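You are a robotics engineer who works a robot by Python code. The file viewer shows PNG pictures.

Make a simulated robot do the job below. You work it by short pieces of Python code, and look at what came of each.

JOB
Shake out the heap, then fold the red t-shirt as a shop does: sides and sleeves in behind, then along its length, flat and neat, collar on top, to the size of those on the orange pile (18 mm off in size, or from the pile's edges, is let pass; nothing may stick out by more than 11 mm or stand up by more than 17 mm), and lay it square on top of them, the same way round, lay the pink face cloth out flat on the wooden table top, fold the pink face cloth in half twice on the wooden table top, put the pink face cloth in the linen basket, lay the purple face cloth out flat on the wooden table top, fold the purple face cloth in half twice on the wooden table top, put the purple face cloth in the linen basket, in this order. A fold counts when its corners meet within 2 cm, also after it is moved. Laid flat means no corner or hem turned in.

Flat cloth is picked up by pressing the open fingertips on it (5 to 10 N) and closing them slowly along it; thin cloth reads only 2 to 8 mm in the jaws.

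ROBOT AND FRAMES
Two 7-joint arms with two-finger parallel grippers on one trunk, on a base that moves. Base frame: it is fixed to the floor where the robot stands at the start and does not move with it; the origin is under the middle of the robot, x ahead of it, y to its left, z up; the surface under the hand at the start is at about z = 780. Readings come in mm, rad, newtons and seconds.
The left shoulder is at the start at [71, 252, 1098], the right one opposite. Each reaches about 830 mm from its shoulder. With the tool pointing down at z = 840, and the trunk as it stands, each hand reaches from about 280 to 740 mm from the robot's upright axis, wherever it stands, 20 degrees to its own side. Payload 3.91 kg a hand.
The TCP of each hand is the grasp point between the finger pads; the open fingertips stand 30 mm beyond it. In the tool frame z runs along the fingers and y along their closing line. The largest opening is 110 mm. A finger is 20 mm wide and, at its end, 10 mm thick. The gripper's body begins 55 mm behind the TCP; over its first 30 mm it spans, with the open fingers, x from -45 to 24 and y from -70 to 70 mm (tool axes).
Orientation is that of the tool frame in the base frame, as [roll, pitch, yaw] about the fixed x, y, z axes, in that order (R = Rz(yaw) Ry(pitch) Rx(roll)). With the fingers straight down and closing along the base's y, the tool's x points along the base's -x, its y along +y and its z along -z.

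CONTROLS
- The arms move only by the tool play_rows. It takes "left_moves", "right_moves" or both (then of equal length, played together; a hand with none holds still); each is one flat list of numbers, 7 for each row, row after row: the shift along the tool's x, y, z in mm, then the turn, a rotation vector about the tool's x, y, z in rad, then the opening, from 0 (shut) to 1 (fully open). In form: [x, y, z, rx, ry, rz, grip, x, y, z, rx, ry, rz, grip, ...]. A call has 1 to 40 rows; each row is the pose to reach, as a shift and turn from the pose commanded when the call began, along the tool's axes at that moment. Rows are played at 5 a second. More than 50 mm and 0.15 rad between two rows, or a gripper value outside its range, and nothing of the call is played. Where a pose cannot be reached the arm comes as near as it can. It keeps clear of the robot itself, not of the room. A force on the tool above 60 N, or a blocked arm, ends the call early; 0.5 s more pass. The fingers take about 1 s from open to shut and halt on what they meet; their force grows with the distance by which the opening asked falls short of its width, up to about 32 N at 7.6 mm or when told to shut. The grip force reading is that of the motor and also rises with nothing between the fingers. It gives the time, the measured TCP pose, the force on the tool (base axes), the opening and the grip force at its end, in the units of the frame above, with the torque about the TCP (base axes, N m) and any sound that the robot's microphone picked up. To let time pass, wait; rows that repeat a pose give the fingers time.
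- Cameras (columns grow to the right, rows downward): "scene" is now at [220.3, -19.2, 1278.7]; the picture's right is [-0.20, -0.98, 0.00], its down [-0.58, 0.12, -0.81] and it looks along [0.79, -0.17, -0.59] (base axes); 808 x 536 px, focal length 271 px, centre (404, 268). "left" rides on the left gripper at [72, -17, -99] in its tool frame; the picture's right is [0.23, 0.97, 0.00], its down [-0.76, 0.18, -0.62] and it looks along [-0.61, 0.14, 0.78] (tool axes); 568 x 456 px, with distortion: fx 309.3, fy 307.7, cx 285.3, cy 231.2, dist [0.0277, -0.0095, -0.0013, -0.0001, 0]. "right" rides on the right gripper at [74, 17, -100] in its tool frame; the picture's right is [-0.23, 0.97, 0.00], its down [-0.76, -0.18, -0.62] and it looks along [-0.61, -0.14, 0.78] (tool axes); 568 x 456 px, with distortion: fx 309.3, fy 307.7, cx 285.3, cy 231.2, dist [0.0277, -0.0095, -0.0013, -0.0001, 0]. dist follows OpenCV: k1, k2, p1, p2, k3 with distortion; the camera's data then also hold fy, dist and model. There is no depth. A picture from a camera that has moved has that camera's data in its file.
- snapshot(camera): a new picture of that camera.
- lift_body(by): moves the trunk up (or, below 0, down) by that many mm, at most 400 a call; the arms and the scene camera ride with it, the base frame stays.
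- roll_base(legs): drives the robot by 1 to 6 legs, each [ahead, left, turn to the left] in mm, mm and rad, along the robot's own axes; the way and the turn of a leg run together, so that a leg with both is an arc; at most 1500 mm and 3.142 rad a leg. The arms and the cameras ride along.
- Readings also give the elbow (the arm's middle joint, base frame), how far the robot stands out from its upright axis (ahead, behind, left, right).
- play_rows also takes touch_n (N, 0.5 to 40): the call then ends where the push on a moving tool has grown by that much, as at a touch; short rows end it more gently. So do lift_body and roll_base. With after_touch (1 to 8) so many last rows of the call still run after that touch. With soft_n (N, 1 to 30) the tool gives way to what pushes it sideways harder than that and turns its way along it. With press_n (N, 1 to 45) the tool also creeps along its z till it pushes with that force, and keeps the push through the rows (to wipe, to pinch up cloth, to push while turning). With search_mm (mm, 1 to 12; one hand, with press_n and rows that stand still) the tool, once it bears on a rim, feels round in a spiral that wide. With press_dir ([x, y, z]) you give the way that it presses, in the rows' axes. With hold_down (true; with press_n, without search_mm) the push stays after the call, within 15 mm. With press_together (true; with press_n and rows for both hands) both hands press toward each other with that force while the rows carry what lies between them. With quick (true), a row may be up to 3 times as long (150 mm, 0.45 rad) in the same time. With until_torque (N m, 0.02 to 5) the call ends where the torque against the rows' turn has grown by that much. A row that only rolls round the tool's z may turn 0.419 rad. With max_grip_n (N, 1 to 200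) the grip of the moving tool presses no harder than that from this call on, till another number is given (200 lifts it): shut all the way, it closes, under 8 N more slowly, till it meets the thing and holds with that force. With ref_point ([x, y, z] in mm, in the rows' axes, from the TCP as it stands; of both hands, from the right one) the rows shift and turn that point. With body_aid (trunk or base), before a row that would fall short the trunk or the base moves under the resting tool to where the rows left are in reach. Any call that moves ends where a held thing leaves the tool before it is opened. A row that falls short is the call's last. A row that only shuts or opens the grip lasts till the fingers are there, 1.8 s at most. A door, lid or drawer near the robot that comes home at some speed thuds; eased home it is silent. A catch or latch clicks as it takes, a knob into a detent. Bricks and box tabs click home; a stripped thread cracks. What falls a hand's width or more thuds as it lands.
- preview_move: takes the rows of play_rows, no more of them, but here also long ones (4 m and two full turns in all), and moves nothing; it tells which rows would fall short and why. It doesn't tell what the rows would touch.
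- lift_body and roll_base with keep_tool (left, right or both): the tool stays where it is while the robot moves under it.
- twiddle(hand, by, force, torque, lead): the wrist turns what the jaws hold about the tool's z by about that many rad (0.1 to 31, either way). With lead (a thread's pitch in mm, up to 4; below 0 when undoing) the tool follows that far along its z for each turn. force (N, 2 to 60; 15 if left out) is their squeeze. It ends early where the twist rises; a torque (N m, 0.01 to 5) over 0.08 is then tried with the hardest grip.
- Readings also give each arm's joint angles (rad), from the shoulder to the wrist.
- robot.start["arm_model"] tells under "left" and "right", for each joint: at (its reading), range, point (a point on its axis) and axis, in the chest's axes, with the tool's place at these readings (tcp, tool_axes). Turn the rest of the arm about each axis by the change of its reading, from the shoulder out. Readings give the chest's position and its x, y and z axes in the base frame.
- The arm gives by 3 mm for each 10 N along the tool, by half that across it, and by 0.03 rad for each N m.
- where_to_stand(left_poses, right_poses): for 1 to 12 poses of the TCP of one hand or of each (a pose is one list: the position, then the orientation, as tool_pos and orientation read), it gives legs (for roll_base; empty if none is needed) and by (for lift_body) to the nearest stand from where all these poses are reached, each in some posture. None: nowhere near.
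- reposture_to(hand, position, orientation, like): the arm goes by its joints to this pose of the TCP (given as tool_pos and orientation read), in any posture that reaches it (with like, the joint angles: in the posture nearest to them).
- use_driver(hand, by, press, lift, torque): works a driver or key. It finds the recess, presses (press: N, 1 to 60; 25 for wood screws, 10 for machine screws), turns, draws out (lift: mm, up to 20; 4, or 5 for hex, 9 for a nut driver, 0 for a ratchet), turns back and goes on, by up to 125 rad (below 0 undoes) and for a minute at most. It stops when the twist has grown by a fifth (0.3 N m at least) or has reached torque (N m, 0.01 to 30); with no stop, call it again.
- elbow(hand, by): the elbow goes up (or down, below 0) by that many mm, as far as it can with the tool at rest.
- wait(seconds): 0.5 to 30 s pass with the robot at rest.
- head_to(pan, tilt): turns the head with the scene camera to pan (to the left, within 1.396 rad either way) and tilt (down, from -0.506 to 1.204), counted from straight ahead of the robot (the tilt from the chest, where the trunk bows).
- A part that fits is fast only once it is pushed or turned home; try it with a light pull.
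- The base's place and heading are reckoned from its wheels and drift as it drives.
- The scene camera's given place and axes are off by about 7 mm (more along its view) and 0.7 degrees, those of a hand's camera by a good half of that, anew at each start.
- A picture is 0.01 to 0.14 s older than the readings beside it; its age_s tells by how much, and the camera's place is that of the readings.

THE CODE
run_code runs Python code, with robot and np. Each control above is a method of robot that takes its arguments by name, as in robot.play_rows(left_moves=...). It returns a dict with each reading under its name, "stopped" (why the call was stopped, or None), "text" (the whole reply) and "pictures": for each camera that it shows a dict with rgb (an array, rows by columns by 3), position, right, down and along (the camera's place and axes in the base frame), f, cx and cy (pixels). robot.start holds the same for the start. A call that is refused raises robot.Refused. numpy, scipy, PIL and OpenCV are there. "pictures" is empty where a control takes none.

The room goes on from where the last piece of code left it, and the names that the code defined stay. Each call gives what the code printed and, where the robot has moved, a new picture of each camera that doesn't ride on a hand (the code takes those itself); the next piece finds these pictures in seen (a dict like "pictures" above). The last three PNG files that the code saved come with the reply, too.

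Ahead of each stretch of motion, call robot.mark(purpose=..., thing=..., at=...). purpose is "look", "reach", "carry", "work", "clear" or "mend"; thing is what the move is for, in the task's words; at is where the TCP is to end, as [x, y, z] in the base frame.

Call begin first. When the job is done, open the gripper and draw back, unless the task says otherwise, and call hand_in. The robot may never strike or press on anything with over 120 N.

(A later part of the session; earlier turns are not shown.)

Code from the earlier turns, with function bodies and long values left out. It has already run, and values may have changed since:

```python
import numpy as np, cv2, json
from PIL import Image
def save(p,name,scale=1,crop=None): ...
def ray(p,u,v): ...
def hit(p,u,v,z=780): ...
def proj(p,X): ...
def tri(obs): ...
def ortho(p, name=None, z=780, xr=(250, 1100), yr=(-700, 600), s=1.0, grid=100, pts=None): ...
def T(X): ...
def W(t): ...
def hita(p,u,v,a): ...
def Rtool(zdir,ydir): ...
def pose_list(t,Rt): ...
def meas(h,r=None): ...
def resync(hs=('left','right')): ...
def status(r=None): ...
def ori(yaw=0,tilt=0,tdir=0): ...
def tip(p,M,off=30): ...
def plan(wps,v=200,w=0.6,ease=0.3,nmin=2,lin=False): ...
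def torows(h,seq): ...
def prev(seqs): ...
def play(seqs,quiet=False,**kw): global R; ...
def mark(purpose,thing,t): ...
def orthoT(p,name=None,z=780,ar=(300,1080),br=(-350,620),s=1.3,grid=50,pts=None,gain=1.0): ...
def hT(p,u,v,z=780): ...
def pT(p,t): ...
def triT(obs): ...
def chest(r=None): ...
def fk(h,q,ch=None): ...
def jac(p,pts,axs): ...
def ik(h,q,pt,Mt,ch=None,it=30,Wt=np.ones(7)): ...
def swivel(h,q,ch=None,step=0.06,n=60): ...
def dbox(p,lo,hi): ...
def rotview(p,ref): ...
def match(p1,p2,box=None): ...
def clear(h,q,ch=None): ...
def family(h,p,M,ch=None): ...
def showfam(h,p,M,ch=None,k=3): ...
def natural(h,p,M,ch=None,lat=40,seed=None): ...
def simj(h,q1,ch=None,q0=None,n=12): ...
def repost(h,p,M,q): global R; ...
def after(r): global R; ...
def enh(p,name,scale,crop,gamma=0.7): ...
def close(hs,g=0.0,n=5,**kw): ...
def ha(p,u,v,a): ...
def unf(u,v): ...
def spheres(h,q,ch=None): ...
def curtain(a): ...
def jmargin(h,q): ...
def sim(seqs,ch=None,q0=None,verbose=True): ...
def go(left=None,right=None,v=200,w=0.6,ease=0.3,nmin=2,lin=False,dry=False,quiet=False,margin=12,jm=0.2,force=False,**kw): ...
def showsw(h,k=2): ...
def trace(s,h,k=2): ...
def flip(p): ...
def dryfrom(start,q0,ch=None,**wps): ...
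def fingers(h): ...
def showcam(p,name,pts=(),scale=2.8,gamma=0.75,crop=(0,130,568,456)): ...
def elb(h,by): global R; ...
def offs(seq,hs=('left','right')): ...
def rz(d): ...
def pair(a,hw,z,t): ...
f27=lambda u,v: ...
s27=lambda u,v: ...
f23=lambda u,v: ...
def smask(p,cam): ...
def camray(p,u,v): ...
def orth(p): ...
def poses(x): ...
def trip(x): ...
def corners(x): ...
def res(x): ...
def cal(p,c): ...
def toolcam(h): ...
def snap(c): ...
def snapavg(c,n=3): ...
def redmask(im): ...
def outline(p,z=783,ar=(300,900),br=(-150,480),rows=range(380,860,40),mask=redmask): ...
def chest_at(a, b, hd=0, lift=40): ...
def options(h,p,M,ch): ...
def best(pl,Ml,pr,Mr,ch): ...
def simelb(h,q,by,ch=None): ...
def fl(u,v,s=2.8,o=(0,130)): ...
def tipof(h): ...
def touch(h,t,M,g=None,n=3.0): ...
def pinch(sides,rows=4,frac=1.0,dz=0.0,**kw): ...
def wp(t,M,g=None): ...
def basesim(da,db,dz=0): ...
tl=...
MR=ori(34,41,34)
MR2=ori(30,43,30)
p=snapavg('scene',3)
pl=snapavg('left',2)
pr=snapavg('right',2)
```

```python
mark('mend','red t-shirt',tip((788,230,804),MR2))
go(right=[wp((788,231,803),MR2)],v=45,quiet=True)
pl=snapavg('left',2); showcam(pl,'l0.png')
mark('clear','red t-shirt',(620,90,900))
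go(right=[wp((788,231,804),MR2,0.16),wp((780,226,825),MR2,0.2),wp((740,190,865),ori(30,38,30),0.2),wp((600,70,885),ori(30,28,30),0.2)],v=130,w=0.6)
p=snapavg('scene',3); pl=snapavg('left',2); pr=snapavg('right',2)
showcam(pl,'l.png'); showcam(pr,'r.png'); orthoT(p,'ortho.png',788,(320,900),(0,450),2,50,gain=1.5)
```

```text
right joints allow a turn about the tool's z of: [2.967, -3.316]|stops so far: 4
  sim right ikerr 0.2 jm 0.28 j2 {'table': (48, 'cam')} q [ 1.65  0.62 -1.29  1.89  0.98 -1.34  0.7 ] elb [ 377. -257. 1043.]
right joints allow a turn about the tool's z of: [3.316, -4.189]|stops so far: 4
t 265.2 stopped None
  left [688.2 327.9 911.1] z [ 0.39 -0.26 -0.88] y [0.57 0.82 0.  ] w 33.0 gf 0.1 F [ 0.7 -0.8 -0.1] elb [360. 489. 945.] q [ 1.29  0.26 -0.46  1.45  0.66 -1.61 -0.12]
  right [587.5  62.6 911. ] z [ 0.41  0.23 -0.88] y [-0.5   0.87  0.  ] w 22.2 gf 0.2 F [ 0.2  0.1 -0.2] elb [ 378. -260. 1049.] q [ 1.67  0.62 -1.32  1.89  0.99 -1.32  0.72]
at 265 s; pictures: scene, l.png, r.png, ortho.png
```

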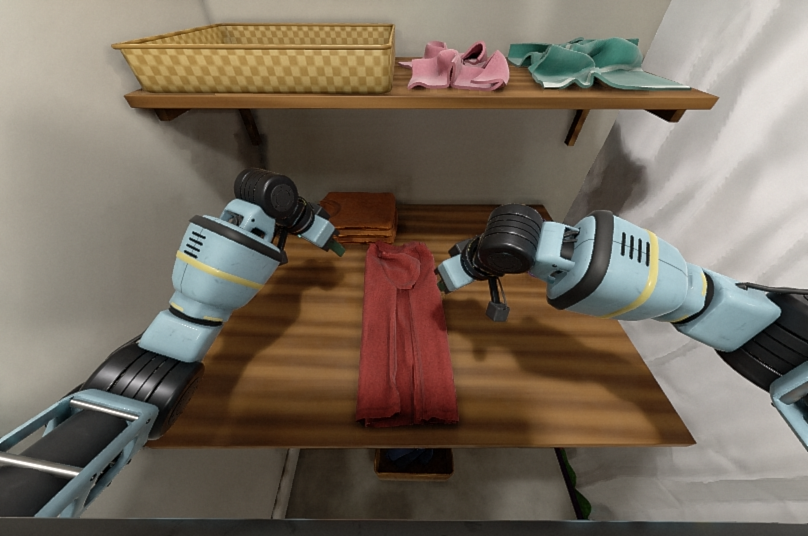

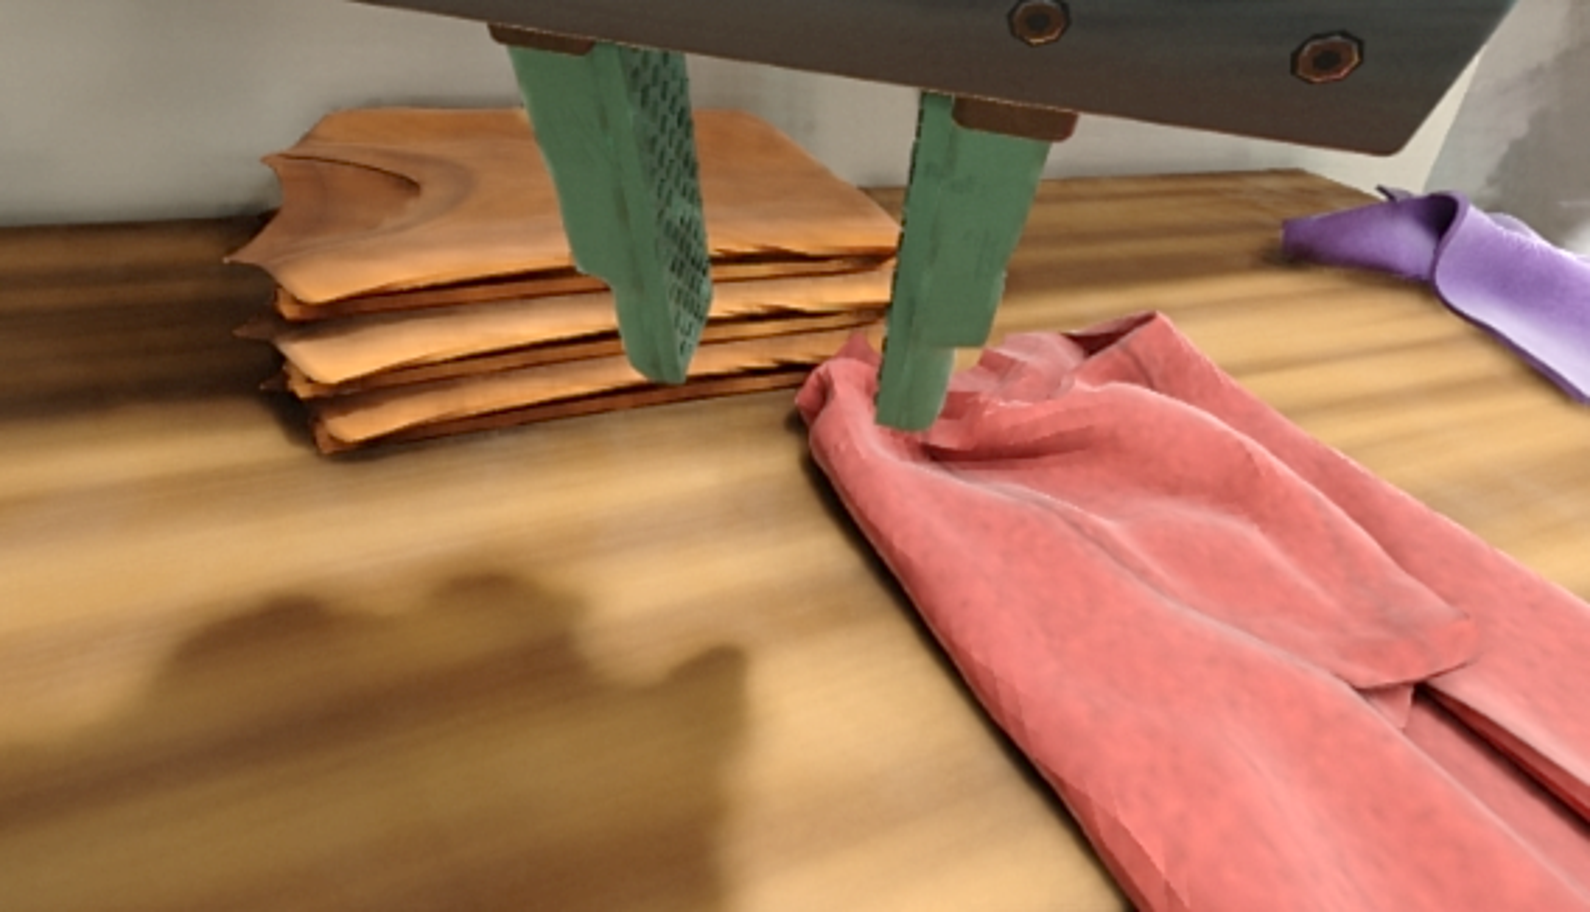

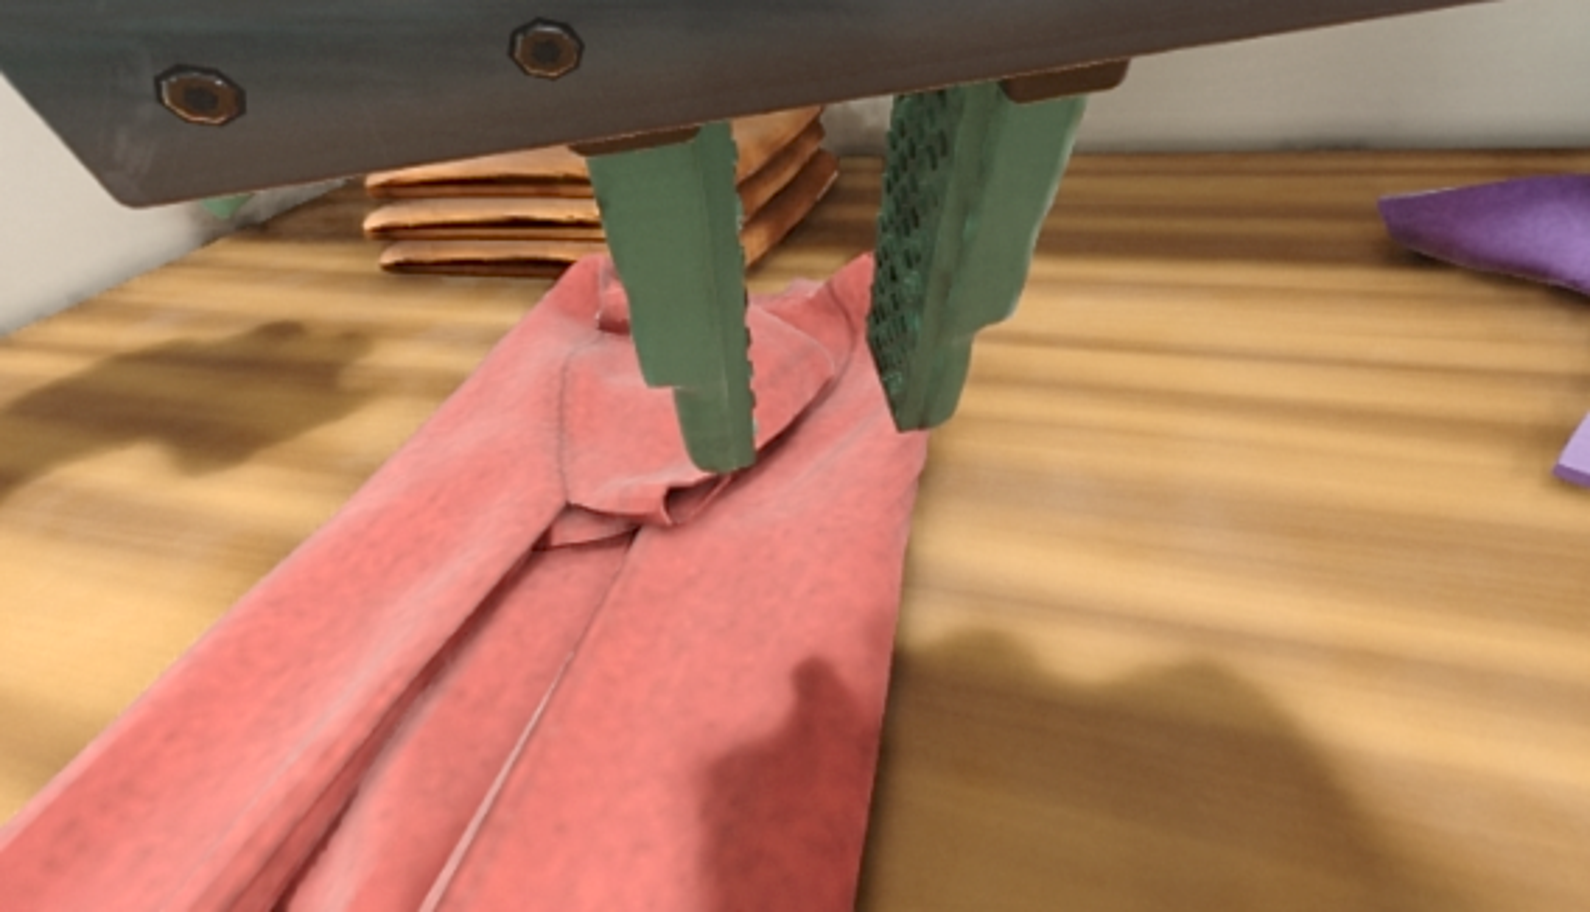

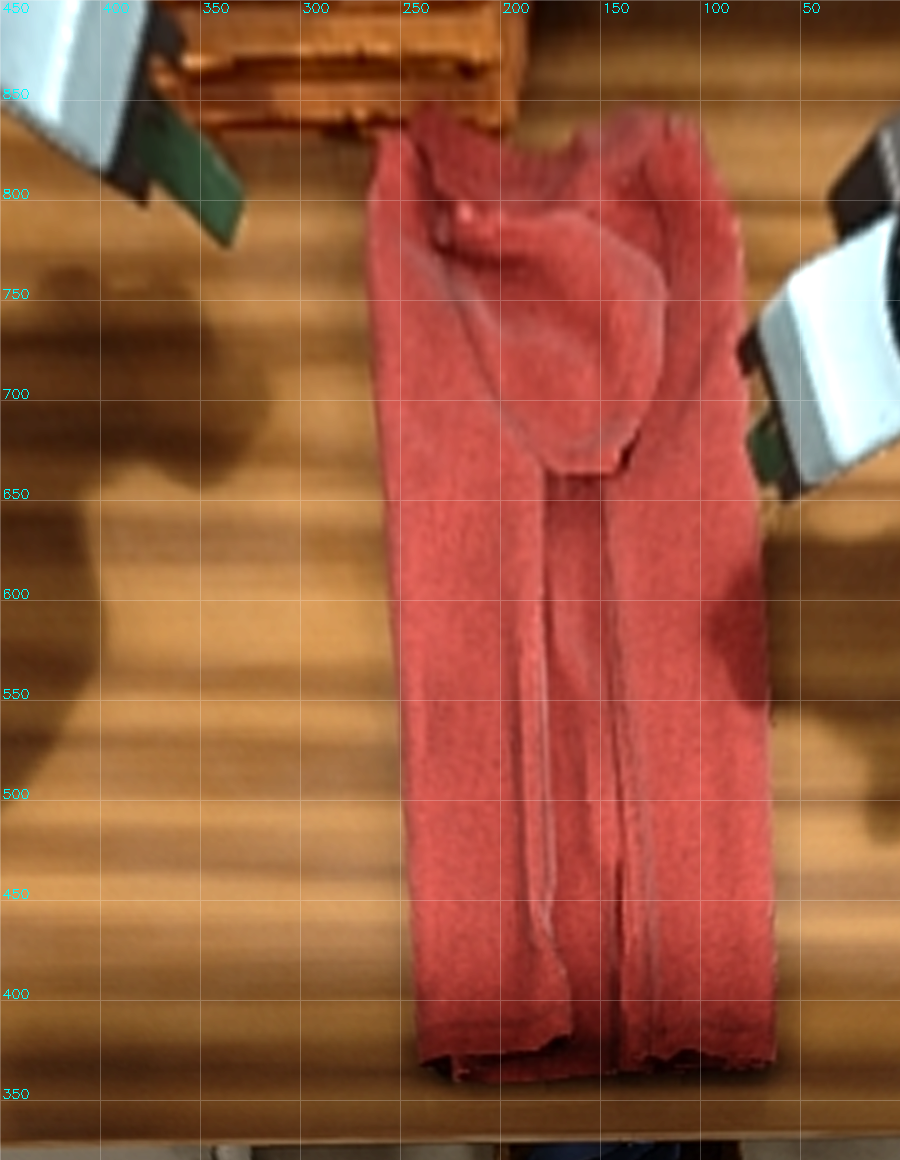

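```python
ML=ori(-42,35,-42); MR=ori(45,35,45)
mark('reach','red t-shirt',tip((790,262,850),ML))
go(left=[wp((788,266,852),ML,0.3)],right=[wp((788,80,852),MR,0.3)],v=170)
p=snapavg('scene',3); pl=snapavg('left',3); pr=snapavg('right',3)
showcam(pl,'l.png'); showcam(pr,'r.png')
ims=[]
for z in (782,805):
    ims.append(np.hstack([orthoT(q_,None,z,(740,880),(50,310),3,20,gain=g_) for q_,g_ in ((pl,1.2),(pr,1.1))]))
Image.fromarray(np.vstack(ims)).save('o.png')
```

```text
sim left ikerr 0.2 jm 0.41 j6 {'wall': (34, 'elbow'), 'shelf': (69, 'wrist')} q [ 1.48  0.08 -0.48  0.86  0.71 -1.24 -0.45] elb [399. 429. 991.]
  sim right ikerr 0.2 jm 0.63 j4 {'shelf': (78, 'wrist')} q [ 1.72  0.25 -1.24  0.83  1.35 -0.96 -0.3 ] elb [ 422. -144. 1051.]
  arm-arm 144
left joints allow a turn about the tool's z of: [2.618, -3.84]|right joints allow a turn about the tool's z of: [3.316, -2.618]|stops so far: 4
t 267.2 stopped None
  left [775.1 277.3 876.3] z [ 0.43 -0.39 -0.82] y [0.67 0.74 0.  ] w 33.0 gf 0.0 F [ 0.5 -0.5 -0.5] elb [398. 428. 990.] q [ 1.48  0.08 -0.48  0.87  0.71 -1.24 -0.45]
  right [776.1  67.  876.7] z [ 0.4   0.41 -0.82] y [-0.71  0.7   0.  ] w 32.2 gf 0.1 F [0.1 0.1 0. ] elb [ 421. -143. 1050.] q [ 1.71  0.25 -1.22  0.83  1.35 -0.96 -0.31]
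at 267 s; pictures: scene, l.png, r.png, o.png
```

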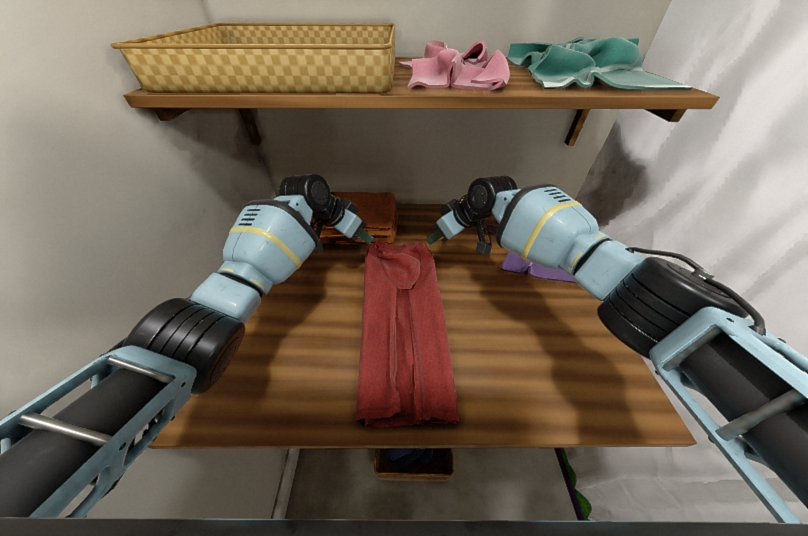

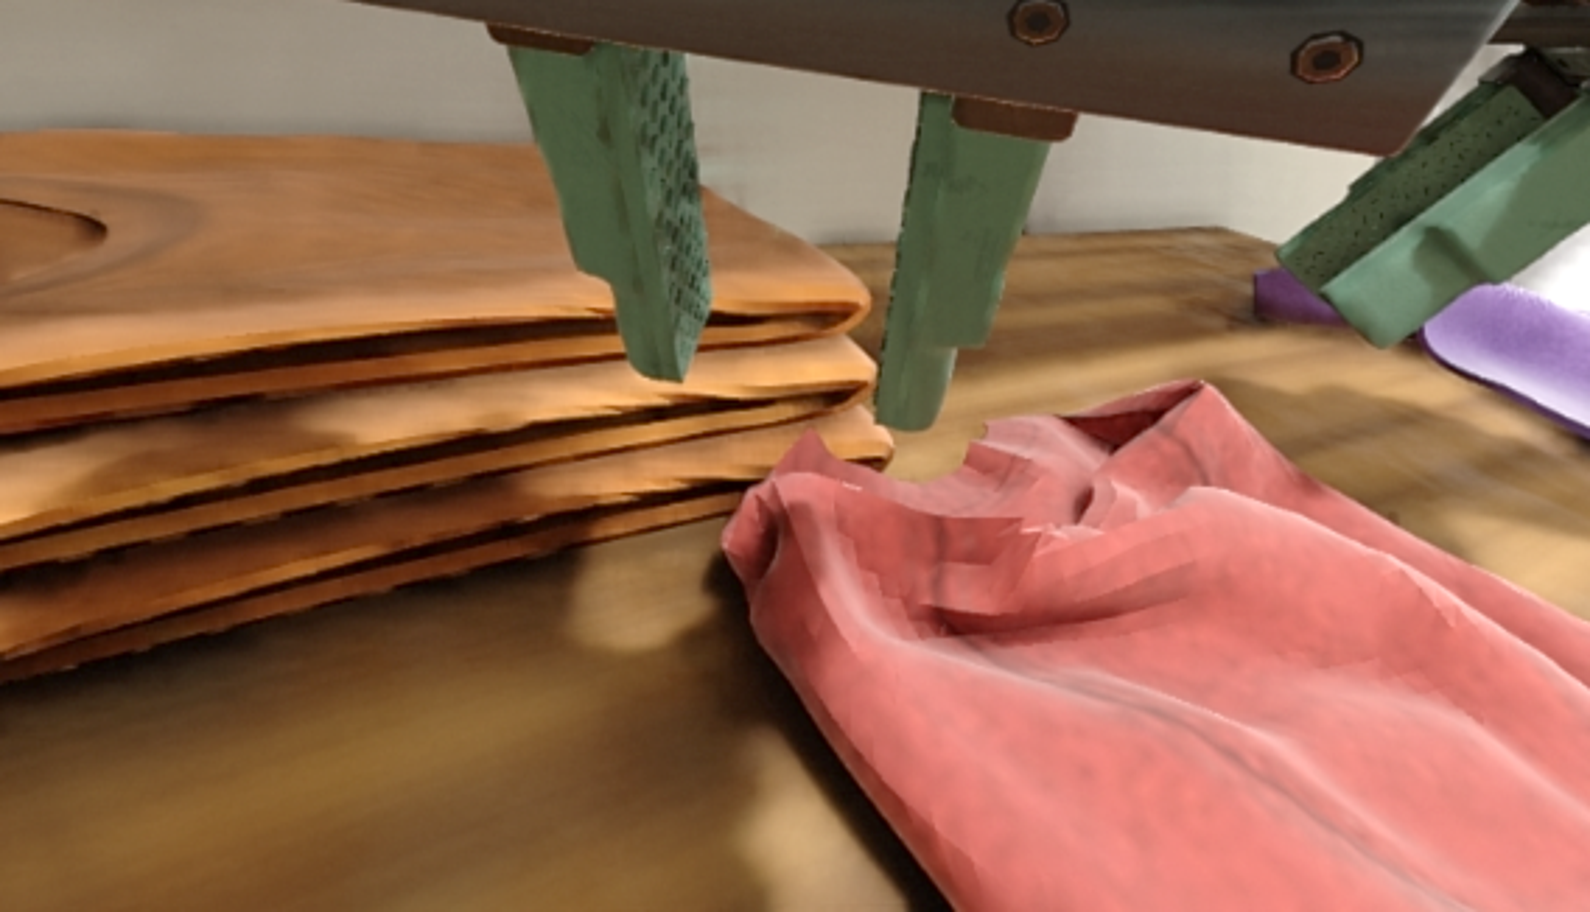

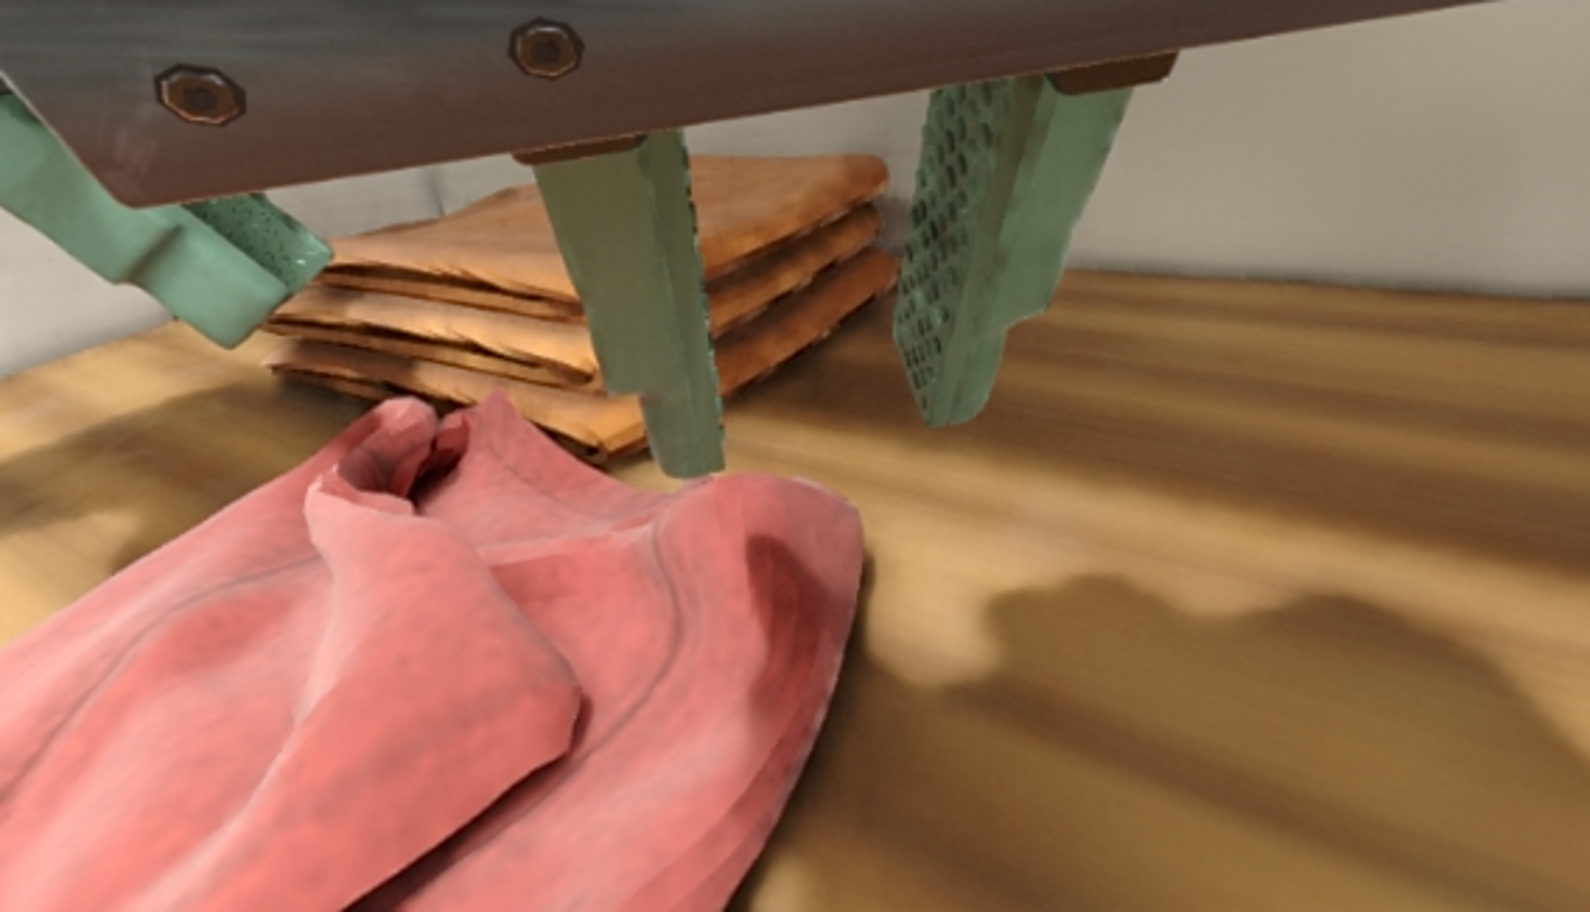

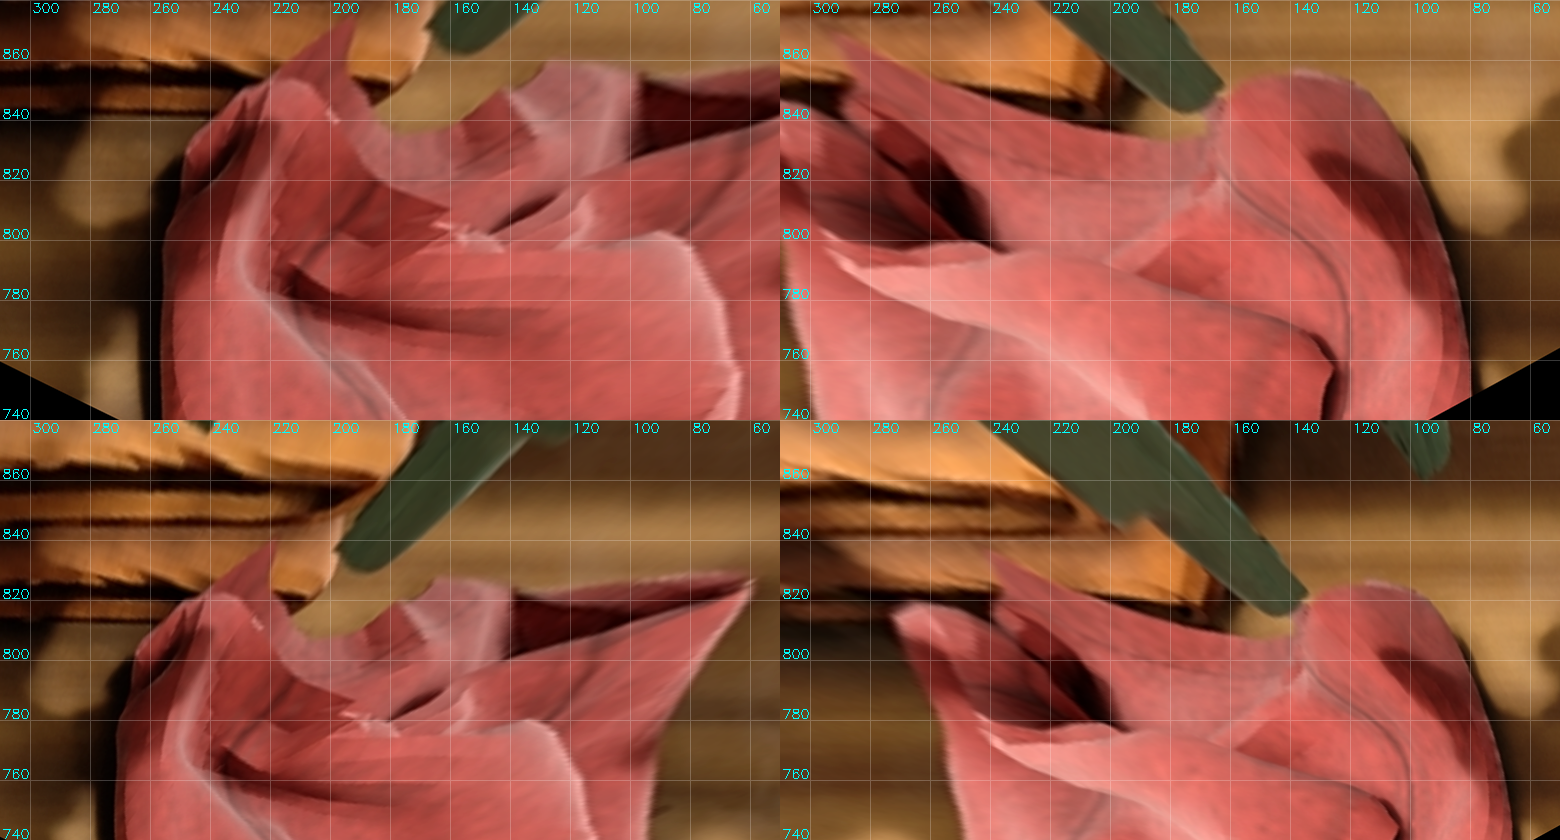

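```python
ML=ori(-42,38,-42); MR=ori(43,40,43)
mark('reach','red t-shirt',tip((806,245,792),ML))
go(left=[wp((798,240,828),ML,0),wp((806,246,802),ML,0)],right=[wp((800,112,835),MR,0),wp((811,102,802),MR,0)],v=70)
touch('left',(806,246,784),ML,n=3); touch('right',(811,102,784),MR,n=3)
tl=tipof('left'); tr=tipof('right')
go(left=[wp(tl+[-18,0,0],ML,0)],right=[wp(tr+[-18,0,0],MR,0)],v=50)
pl=snapavg('left',2); pr=snapavg('right',2)
showcam(pl,'l.png'); showcam(pr,'r.png')
```

```text
sim left ikerr 0.1 jm 0.36 j4 {'table': (55, 'cam')} q [ 1.52 -0.01 -0.46  0.56  0.74 -1.   -0.6 ] elb [ 404.  399. 1002.]
  sim right ikerr 0.1 jm 0.31 j4 {'table': (50, 'cam')} q [ 1.66  0.08 -1.17  0.51  1.39 -0.78 -0.5 ] elb [ 420.  -88. 1031.]
  arm-arm 92
left joints allow a turn about the tool's z of: [2.443, -3.84]|right joints allow a turn about the tool's z of: [3.491, -2.443]|stops so far: 4
t 269.1 stopped None
  left [792.2 258.5 825.3] z [ 0.46 -0.41 -0.79] y [0.67 0.74 0.  ] w 0.0 gf 25.5 F [ 0.5 -0.9 -0.3] elb [ 405.  399. 1002.] q [ 1.52 -0.01 -0.46  0.56  0.74 -1.   -0.6 ]
  right [796.5  89.2 825. ] z [ 0.47  0.44 -0.77] y [-0.68  0.73  0.  ] w 0.0 gf 22.9 F [0.3 0.4 0.1] elb [ 419.  -88. 1030.] q [ 1.65  0.08 -1.15  0.52  1.37 -0.78 -0.5 ]
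left joints allow a turn about the tool's z of: [2.443, -3.84]|stops so far: 4|stopped in row 4 (left hand): the force on the tool changed by as much as was asked; the commanded pose now lies on the row's line, as far along as the tool got
left touch at [806.24 246.1  793.56] F [ 1.1 -0.9  1.2] True
  sim right ikerr 0.2 jm 0.19 j4 {'table': (32, 'cam')} q [ 1.64  0.02 -1.12  0.39  1.41 -0.75 -0.61] elb [ 418.  -69. 1029.]
Traceback (most recent call last):
  File "code122", line 4, in <module>
    touch('left',(806,246,784),ML,n=3); touch('right',(811,102,784),MR,n=3)
                                        ~~~~~^^^^^^^^^^^^^^^^^^^^^^^^^^^^^^
  File "code72", line 4, in touch
    go(**{h:[(tip(t,M),M,g)]},v=25,ease=0.01,touch_n=n,quiet=True,margin=0); print(h,'touch at',tipof(h),'F',(RT.T@np.array(R[h+'_wrist_force'])).round(1),R['stopped'] is not None)
    ~~^^^^^^^^^^^^^^^^^^^^^^^^^^^^^^^^^^^^^^^^^^^^^^^^^^^^^^^^^^^^^^^^^^^^^
  File "code30", line 35, in go
    if jw<jm: sim(s); raise RuntimeError('joint margin %.2f'%jw)
                      ^^^^^^^^^^^^^^^^^^^^^^^^^^^^^^^^^^^^^^^^^^
RuntimeError: joint margin 0.19
at 271 s; pictures: scene
```

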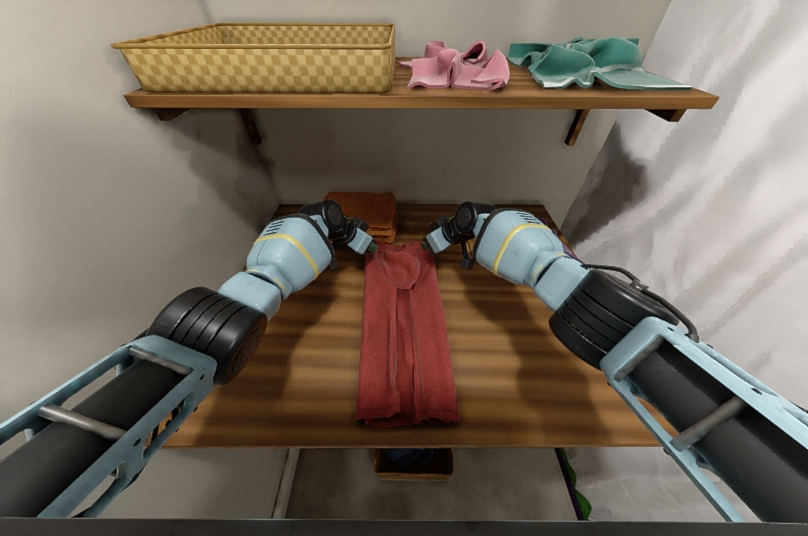

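```python
touch('right',(810,102,788),MR,n=3)
tl=tipof('left'); tr=tipof('right')
go(left=[wp(tl+[-18,0,0],ML,0)],right=[wp(tr+[-18,0,0],MR,0)],v=50)
pl=snapavg('left',2); pr=snapavg('right',2)
showcam(pl,'l.png'); showcam(pr,'r.png')
```

```text
right joints allow a turn about the tool's z of: [3.491, -2.443]|stops so far: 4|stopped in row 3 (right hand): the force on the tool changed by as much as was asked; the commanded pose now lies on the row's line, as far along as the tool got
right touch at [810.62 101.92 795.52] F [0.2 0.2 1.7] True
  sim left ikerr 0.1 jm 0.35 j4 {'table': (47, 'cam')} q [ 1.41  0.03 -0.47  0.75  0.71 -1.05 -0.52] elb [388. 412. 972.]
  sim right ikerr 0.1 jm 0.32 j4 {'table': (44, 'cam')} q [ 1.6   0.18 -1.19  0.73  1.29 -0.78 -0.34] elb [ 412. -120. 1015.]
  arm-arm 108
left joints allow a turn about the tool's z of: [2.618, -3.84]|right joints allow a turn about the tool's z of: [3.491, -2.618]|stops so far: 4
t 273.2 stopped None
  left [774.5 258.1 817.4] z [ 0.46 -0.41 -0.79] y [0.67 0.74 0.  ] w 0.0 gf 25.0 F [ 1.4 -0.6  1.1] elb [388. 412. 972.] q [ 1.41  0.03 -0.47  0.76  0.71 -1.05 -0.52]
  right [777.9  89.  818.4] z [ 0.47  0.44 -0.77] y [-0.68  0.73  0.  ] w 0.0 gf 22.7 F [0.8 0.3 1.7] elb [ 412. -121. 1015.] q [ 1.6   0.18 -1.19  0.74  1.29 -0.78 -0.33]
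at 273 s; pictures: scene, l.png, r.png
```

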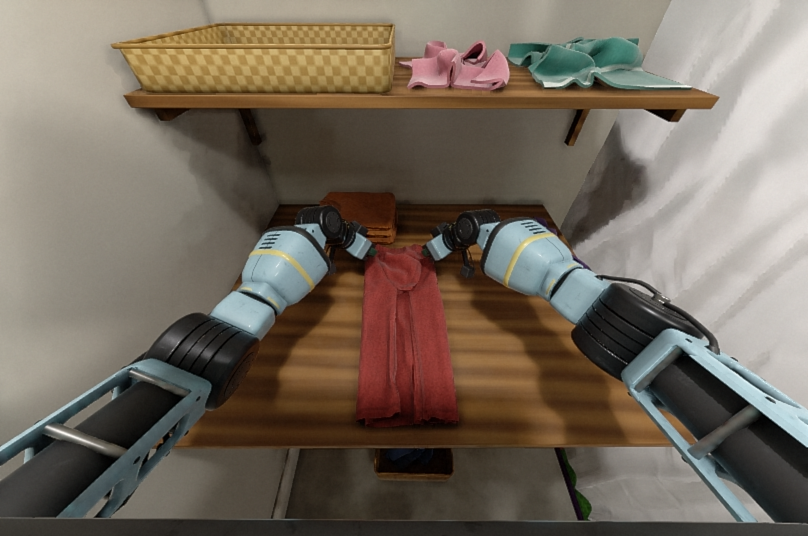

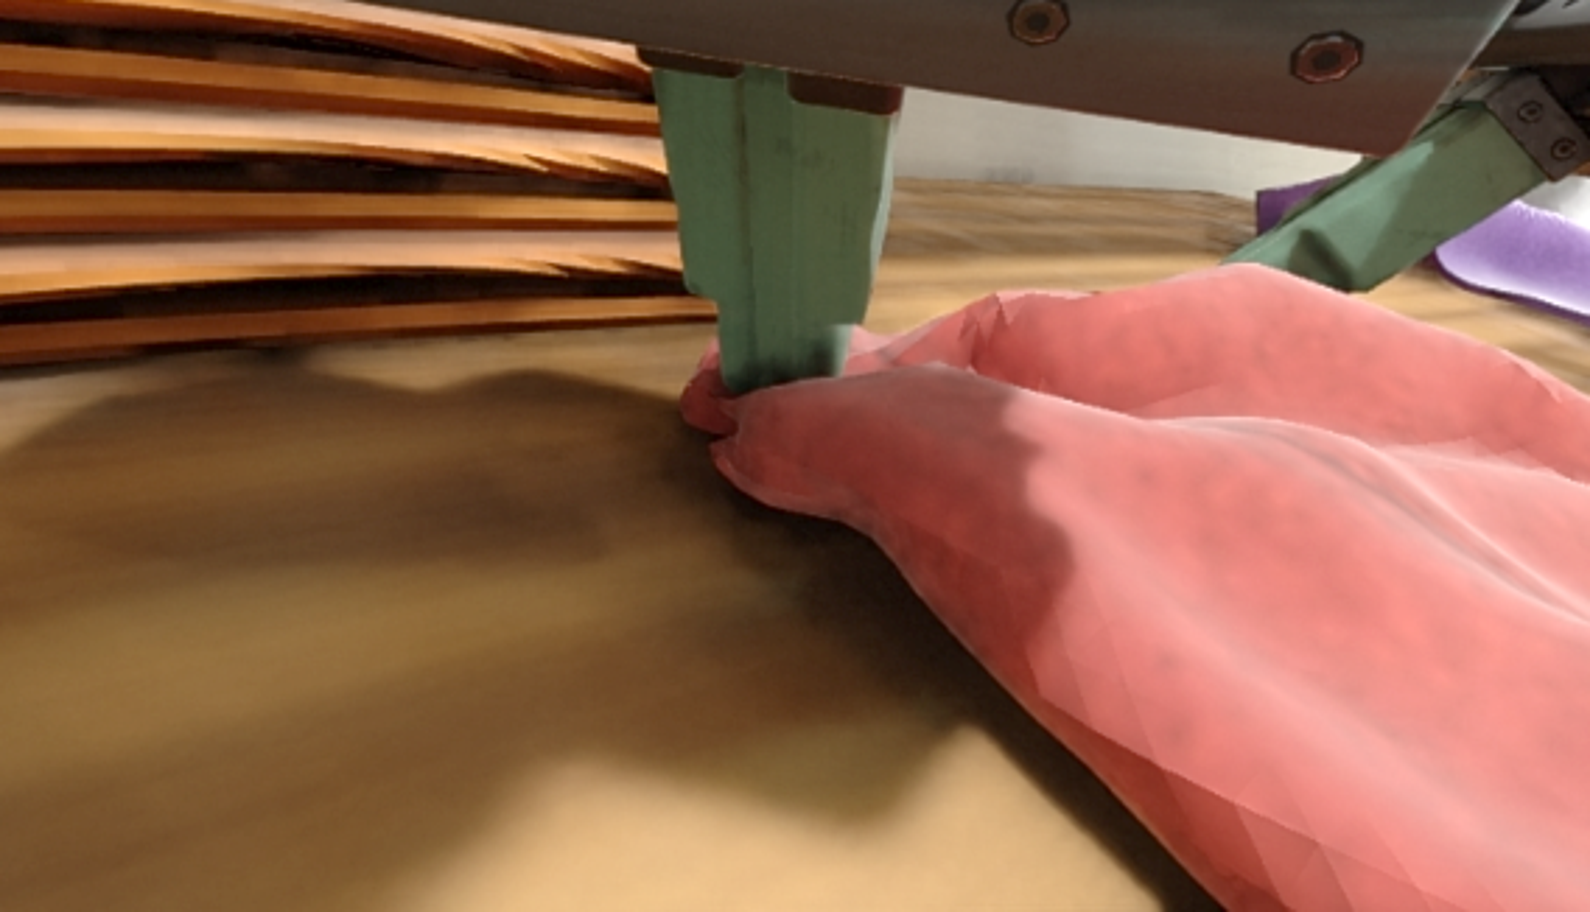

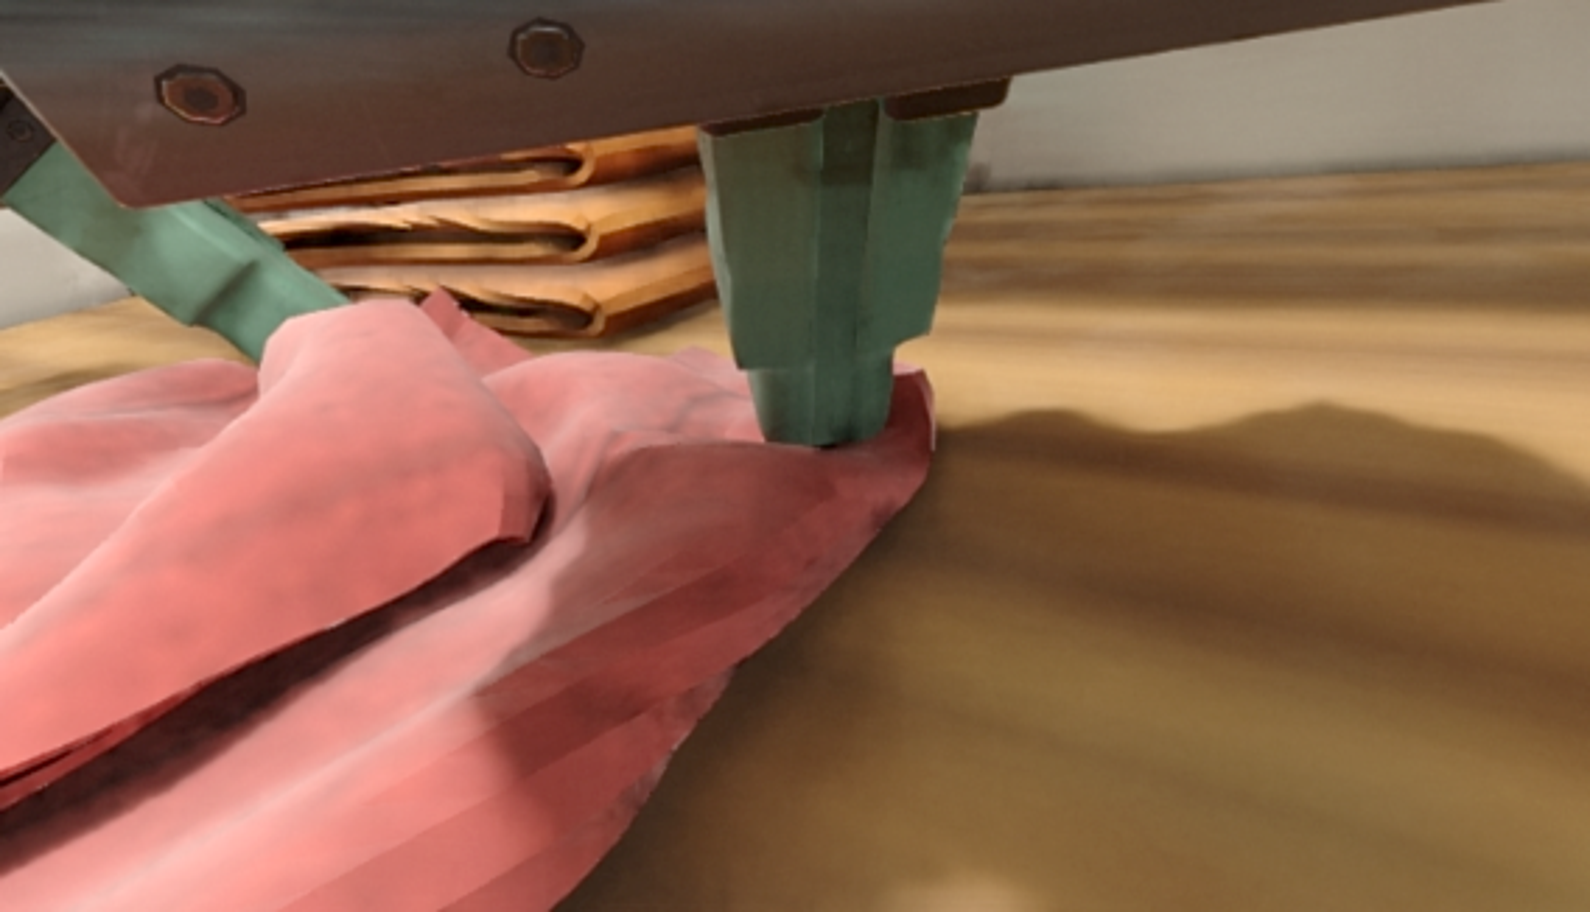

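```python
mark('reach','red t-shirt',tip(tipof('left'),ML))
tl=tipof('left'); tr=tipof('right'); yl=ML[:,1]; yr=-MR[:,1]
go(left=[wp(tl+[0,0,5]+yl*2,ML,0.05),wp(tl+[0,0,5]+yl*12,ML,0.31),wp(tl+[0,0,-1.5]+yl*12,ML,0.31)],
   right=[wp(tr+[0,0,5]+yr*2,MR,0.05),wp(tr+[0,0,5]+yr*12,MR,0.31),wp(tr+[0,0,-1.5]+yr*12,MR,0.31)],v=25)
pl=snapavg('left',2); pr=snapavg('right',2)
showcam(pl,'l.png'); showcam(pr,'r.png')
```

```text
sim left ikerr 0.1 jm 0.43 j2 {'table': (45, 'cam')} q [ 1.45  0.03 -0.46  0.67  0.73 -1.03 -0.57] elb [395. 411. 983.]
  sim right ikerr 0.2 jm 0.45 j4 {'table': (42, 'cam')} q [ 1.61  0.15 -1.16  0.65  1.33 -0.78 -0.43] elb [ 414. -112. 1018.]
  arm-arm 109
left joints allow a turn about the tool's z of: [2.443, -3.84]|right joints allow a turn about the tool's z of: [3.491, -2.618]|stops so far: 4
t 274.9 stopped None
  left [781.7 267.8 816.9] z [ 0.46 -0.41 -0.79] y [0.67 0.74 0.  ] w 34.0 gf 0.2 F [ 0.6 -0.8  1.2] elb [394. 411. 981.] q [ 1.44  0.03 -0.46  0.68  0.73 -1.03 -0.57]
  right [785.9  80.2 817.9] z [ 0.47  0.44 -0.77] y [-0.68  0.73  0.  ] w 34.2 gf 0.7 F [-0.2  0.3  2.7] elb [ 414. -113. 1018.] q [ 1.61  0.16 -1.16  0.66  1.32 -0.78 -0.42]
at 275 s; pictures: scene, l.png, r.png
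```

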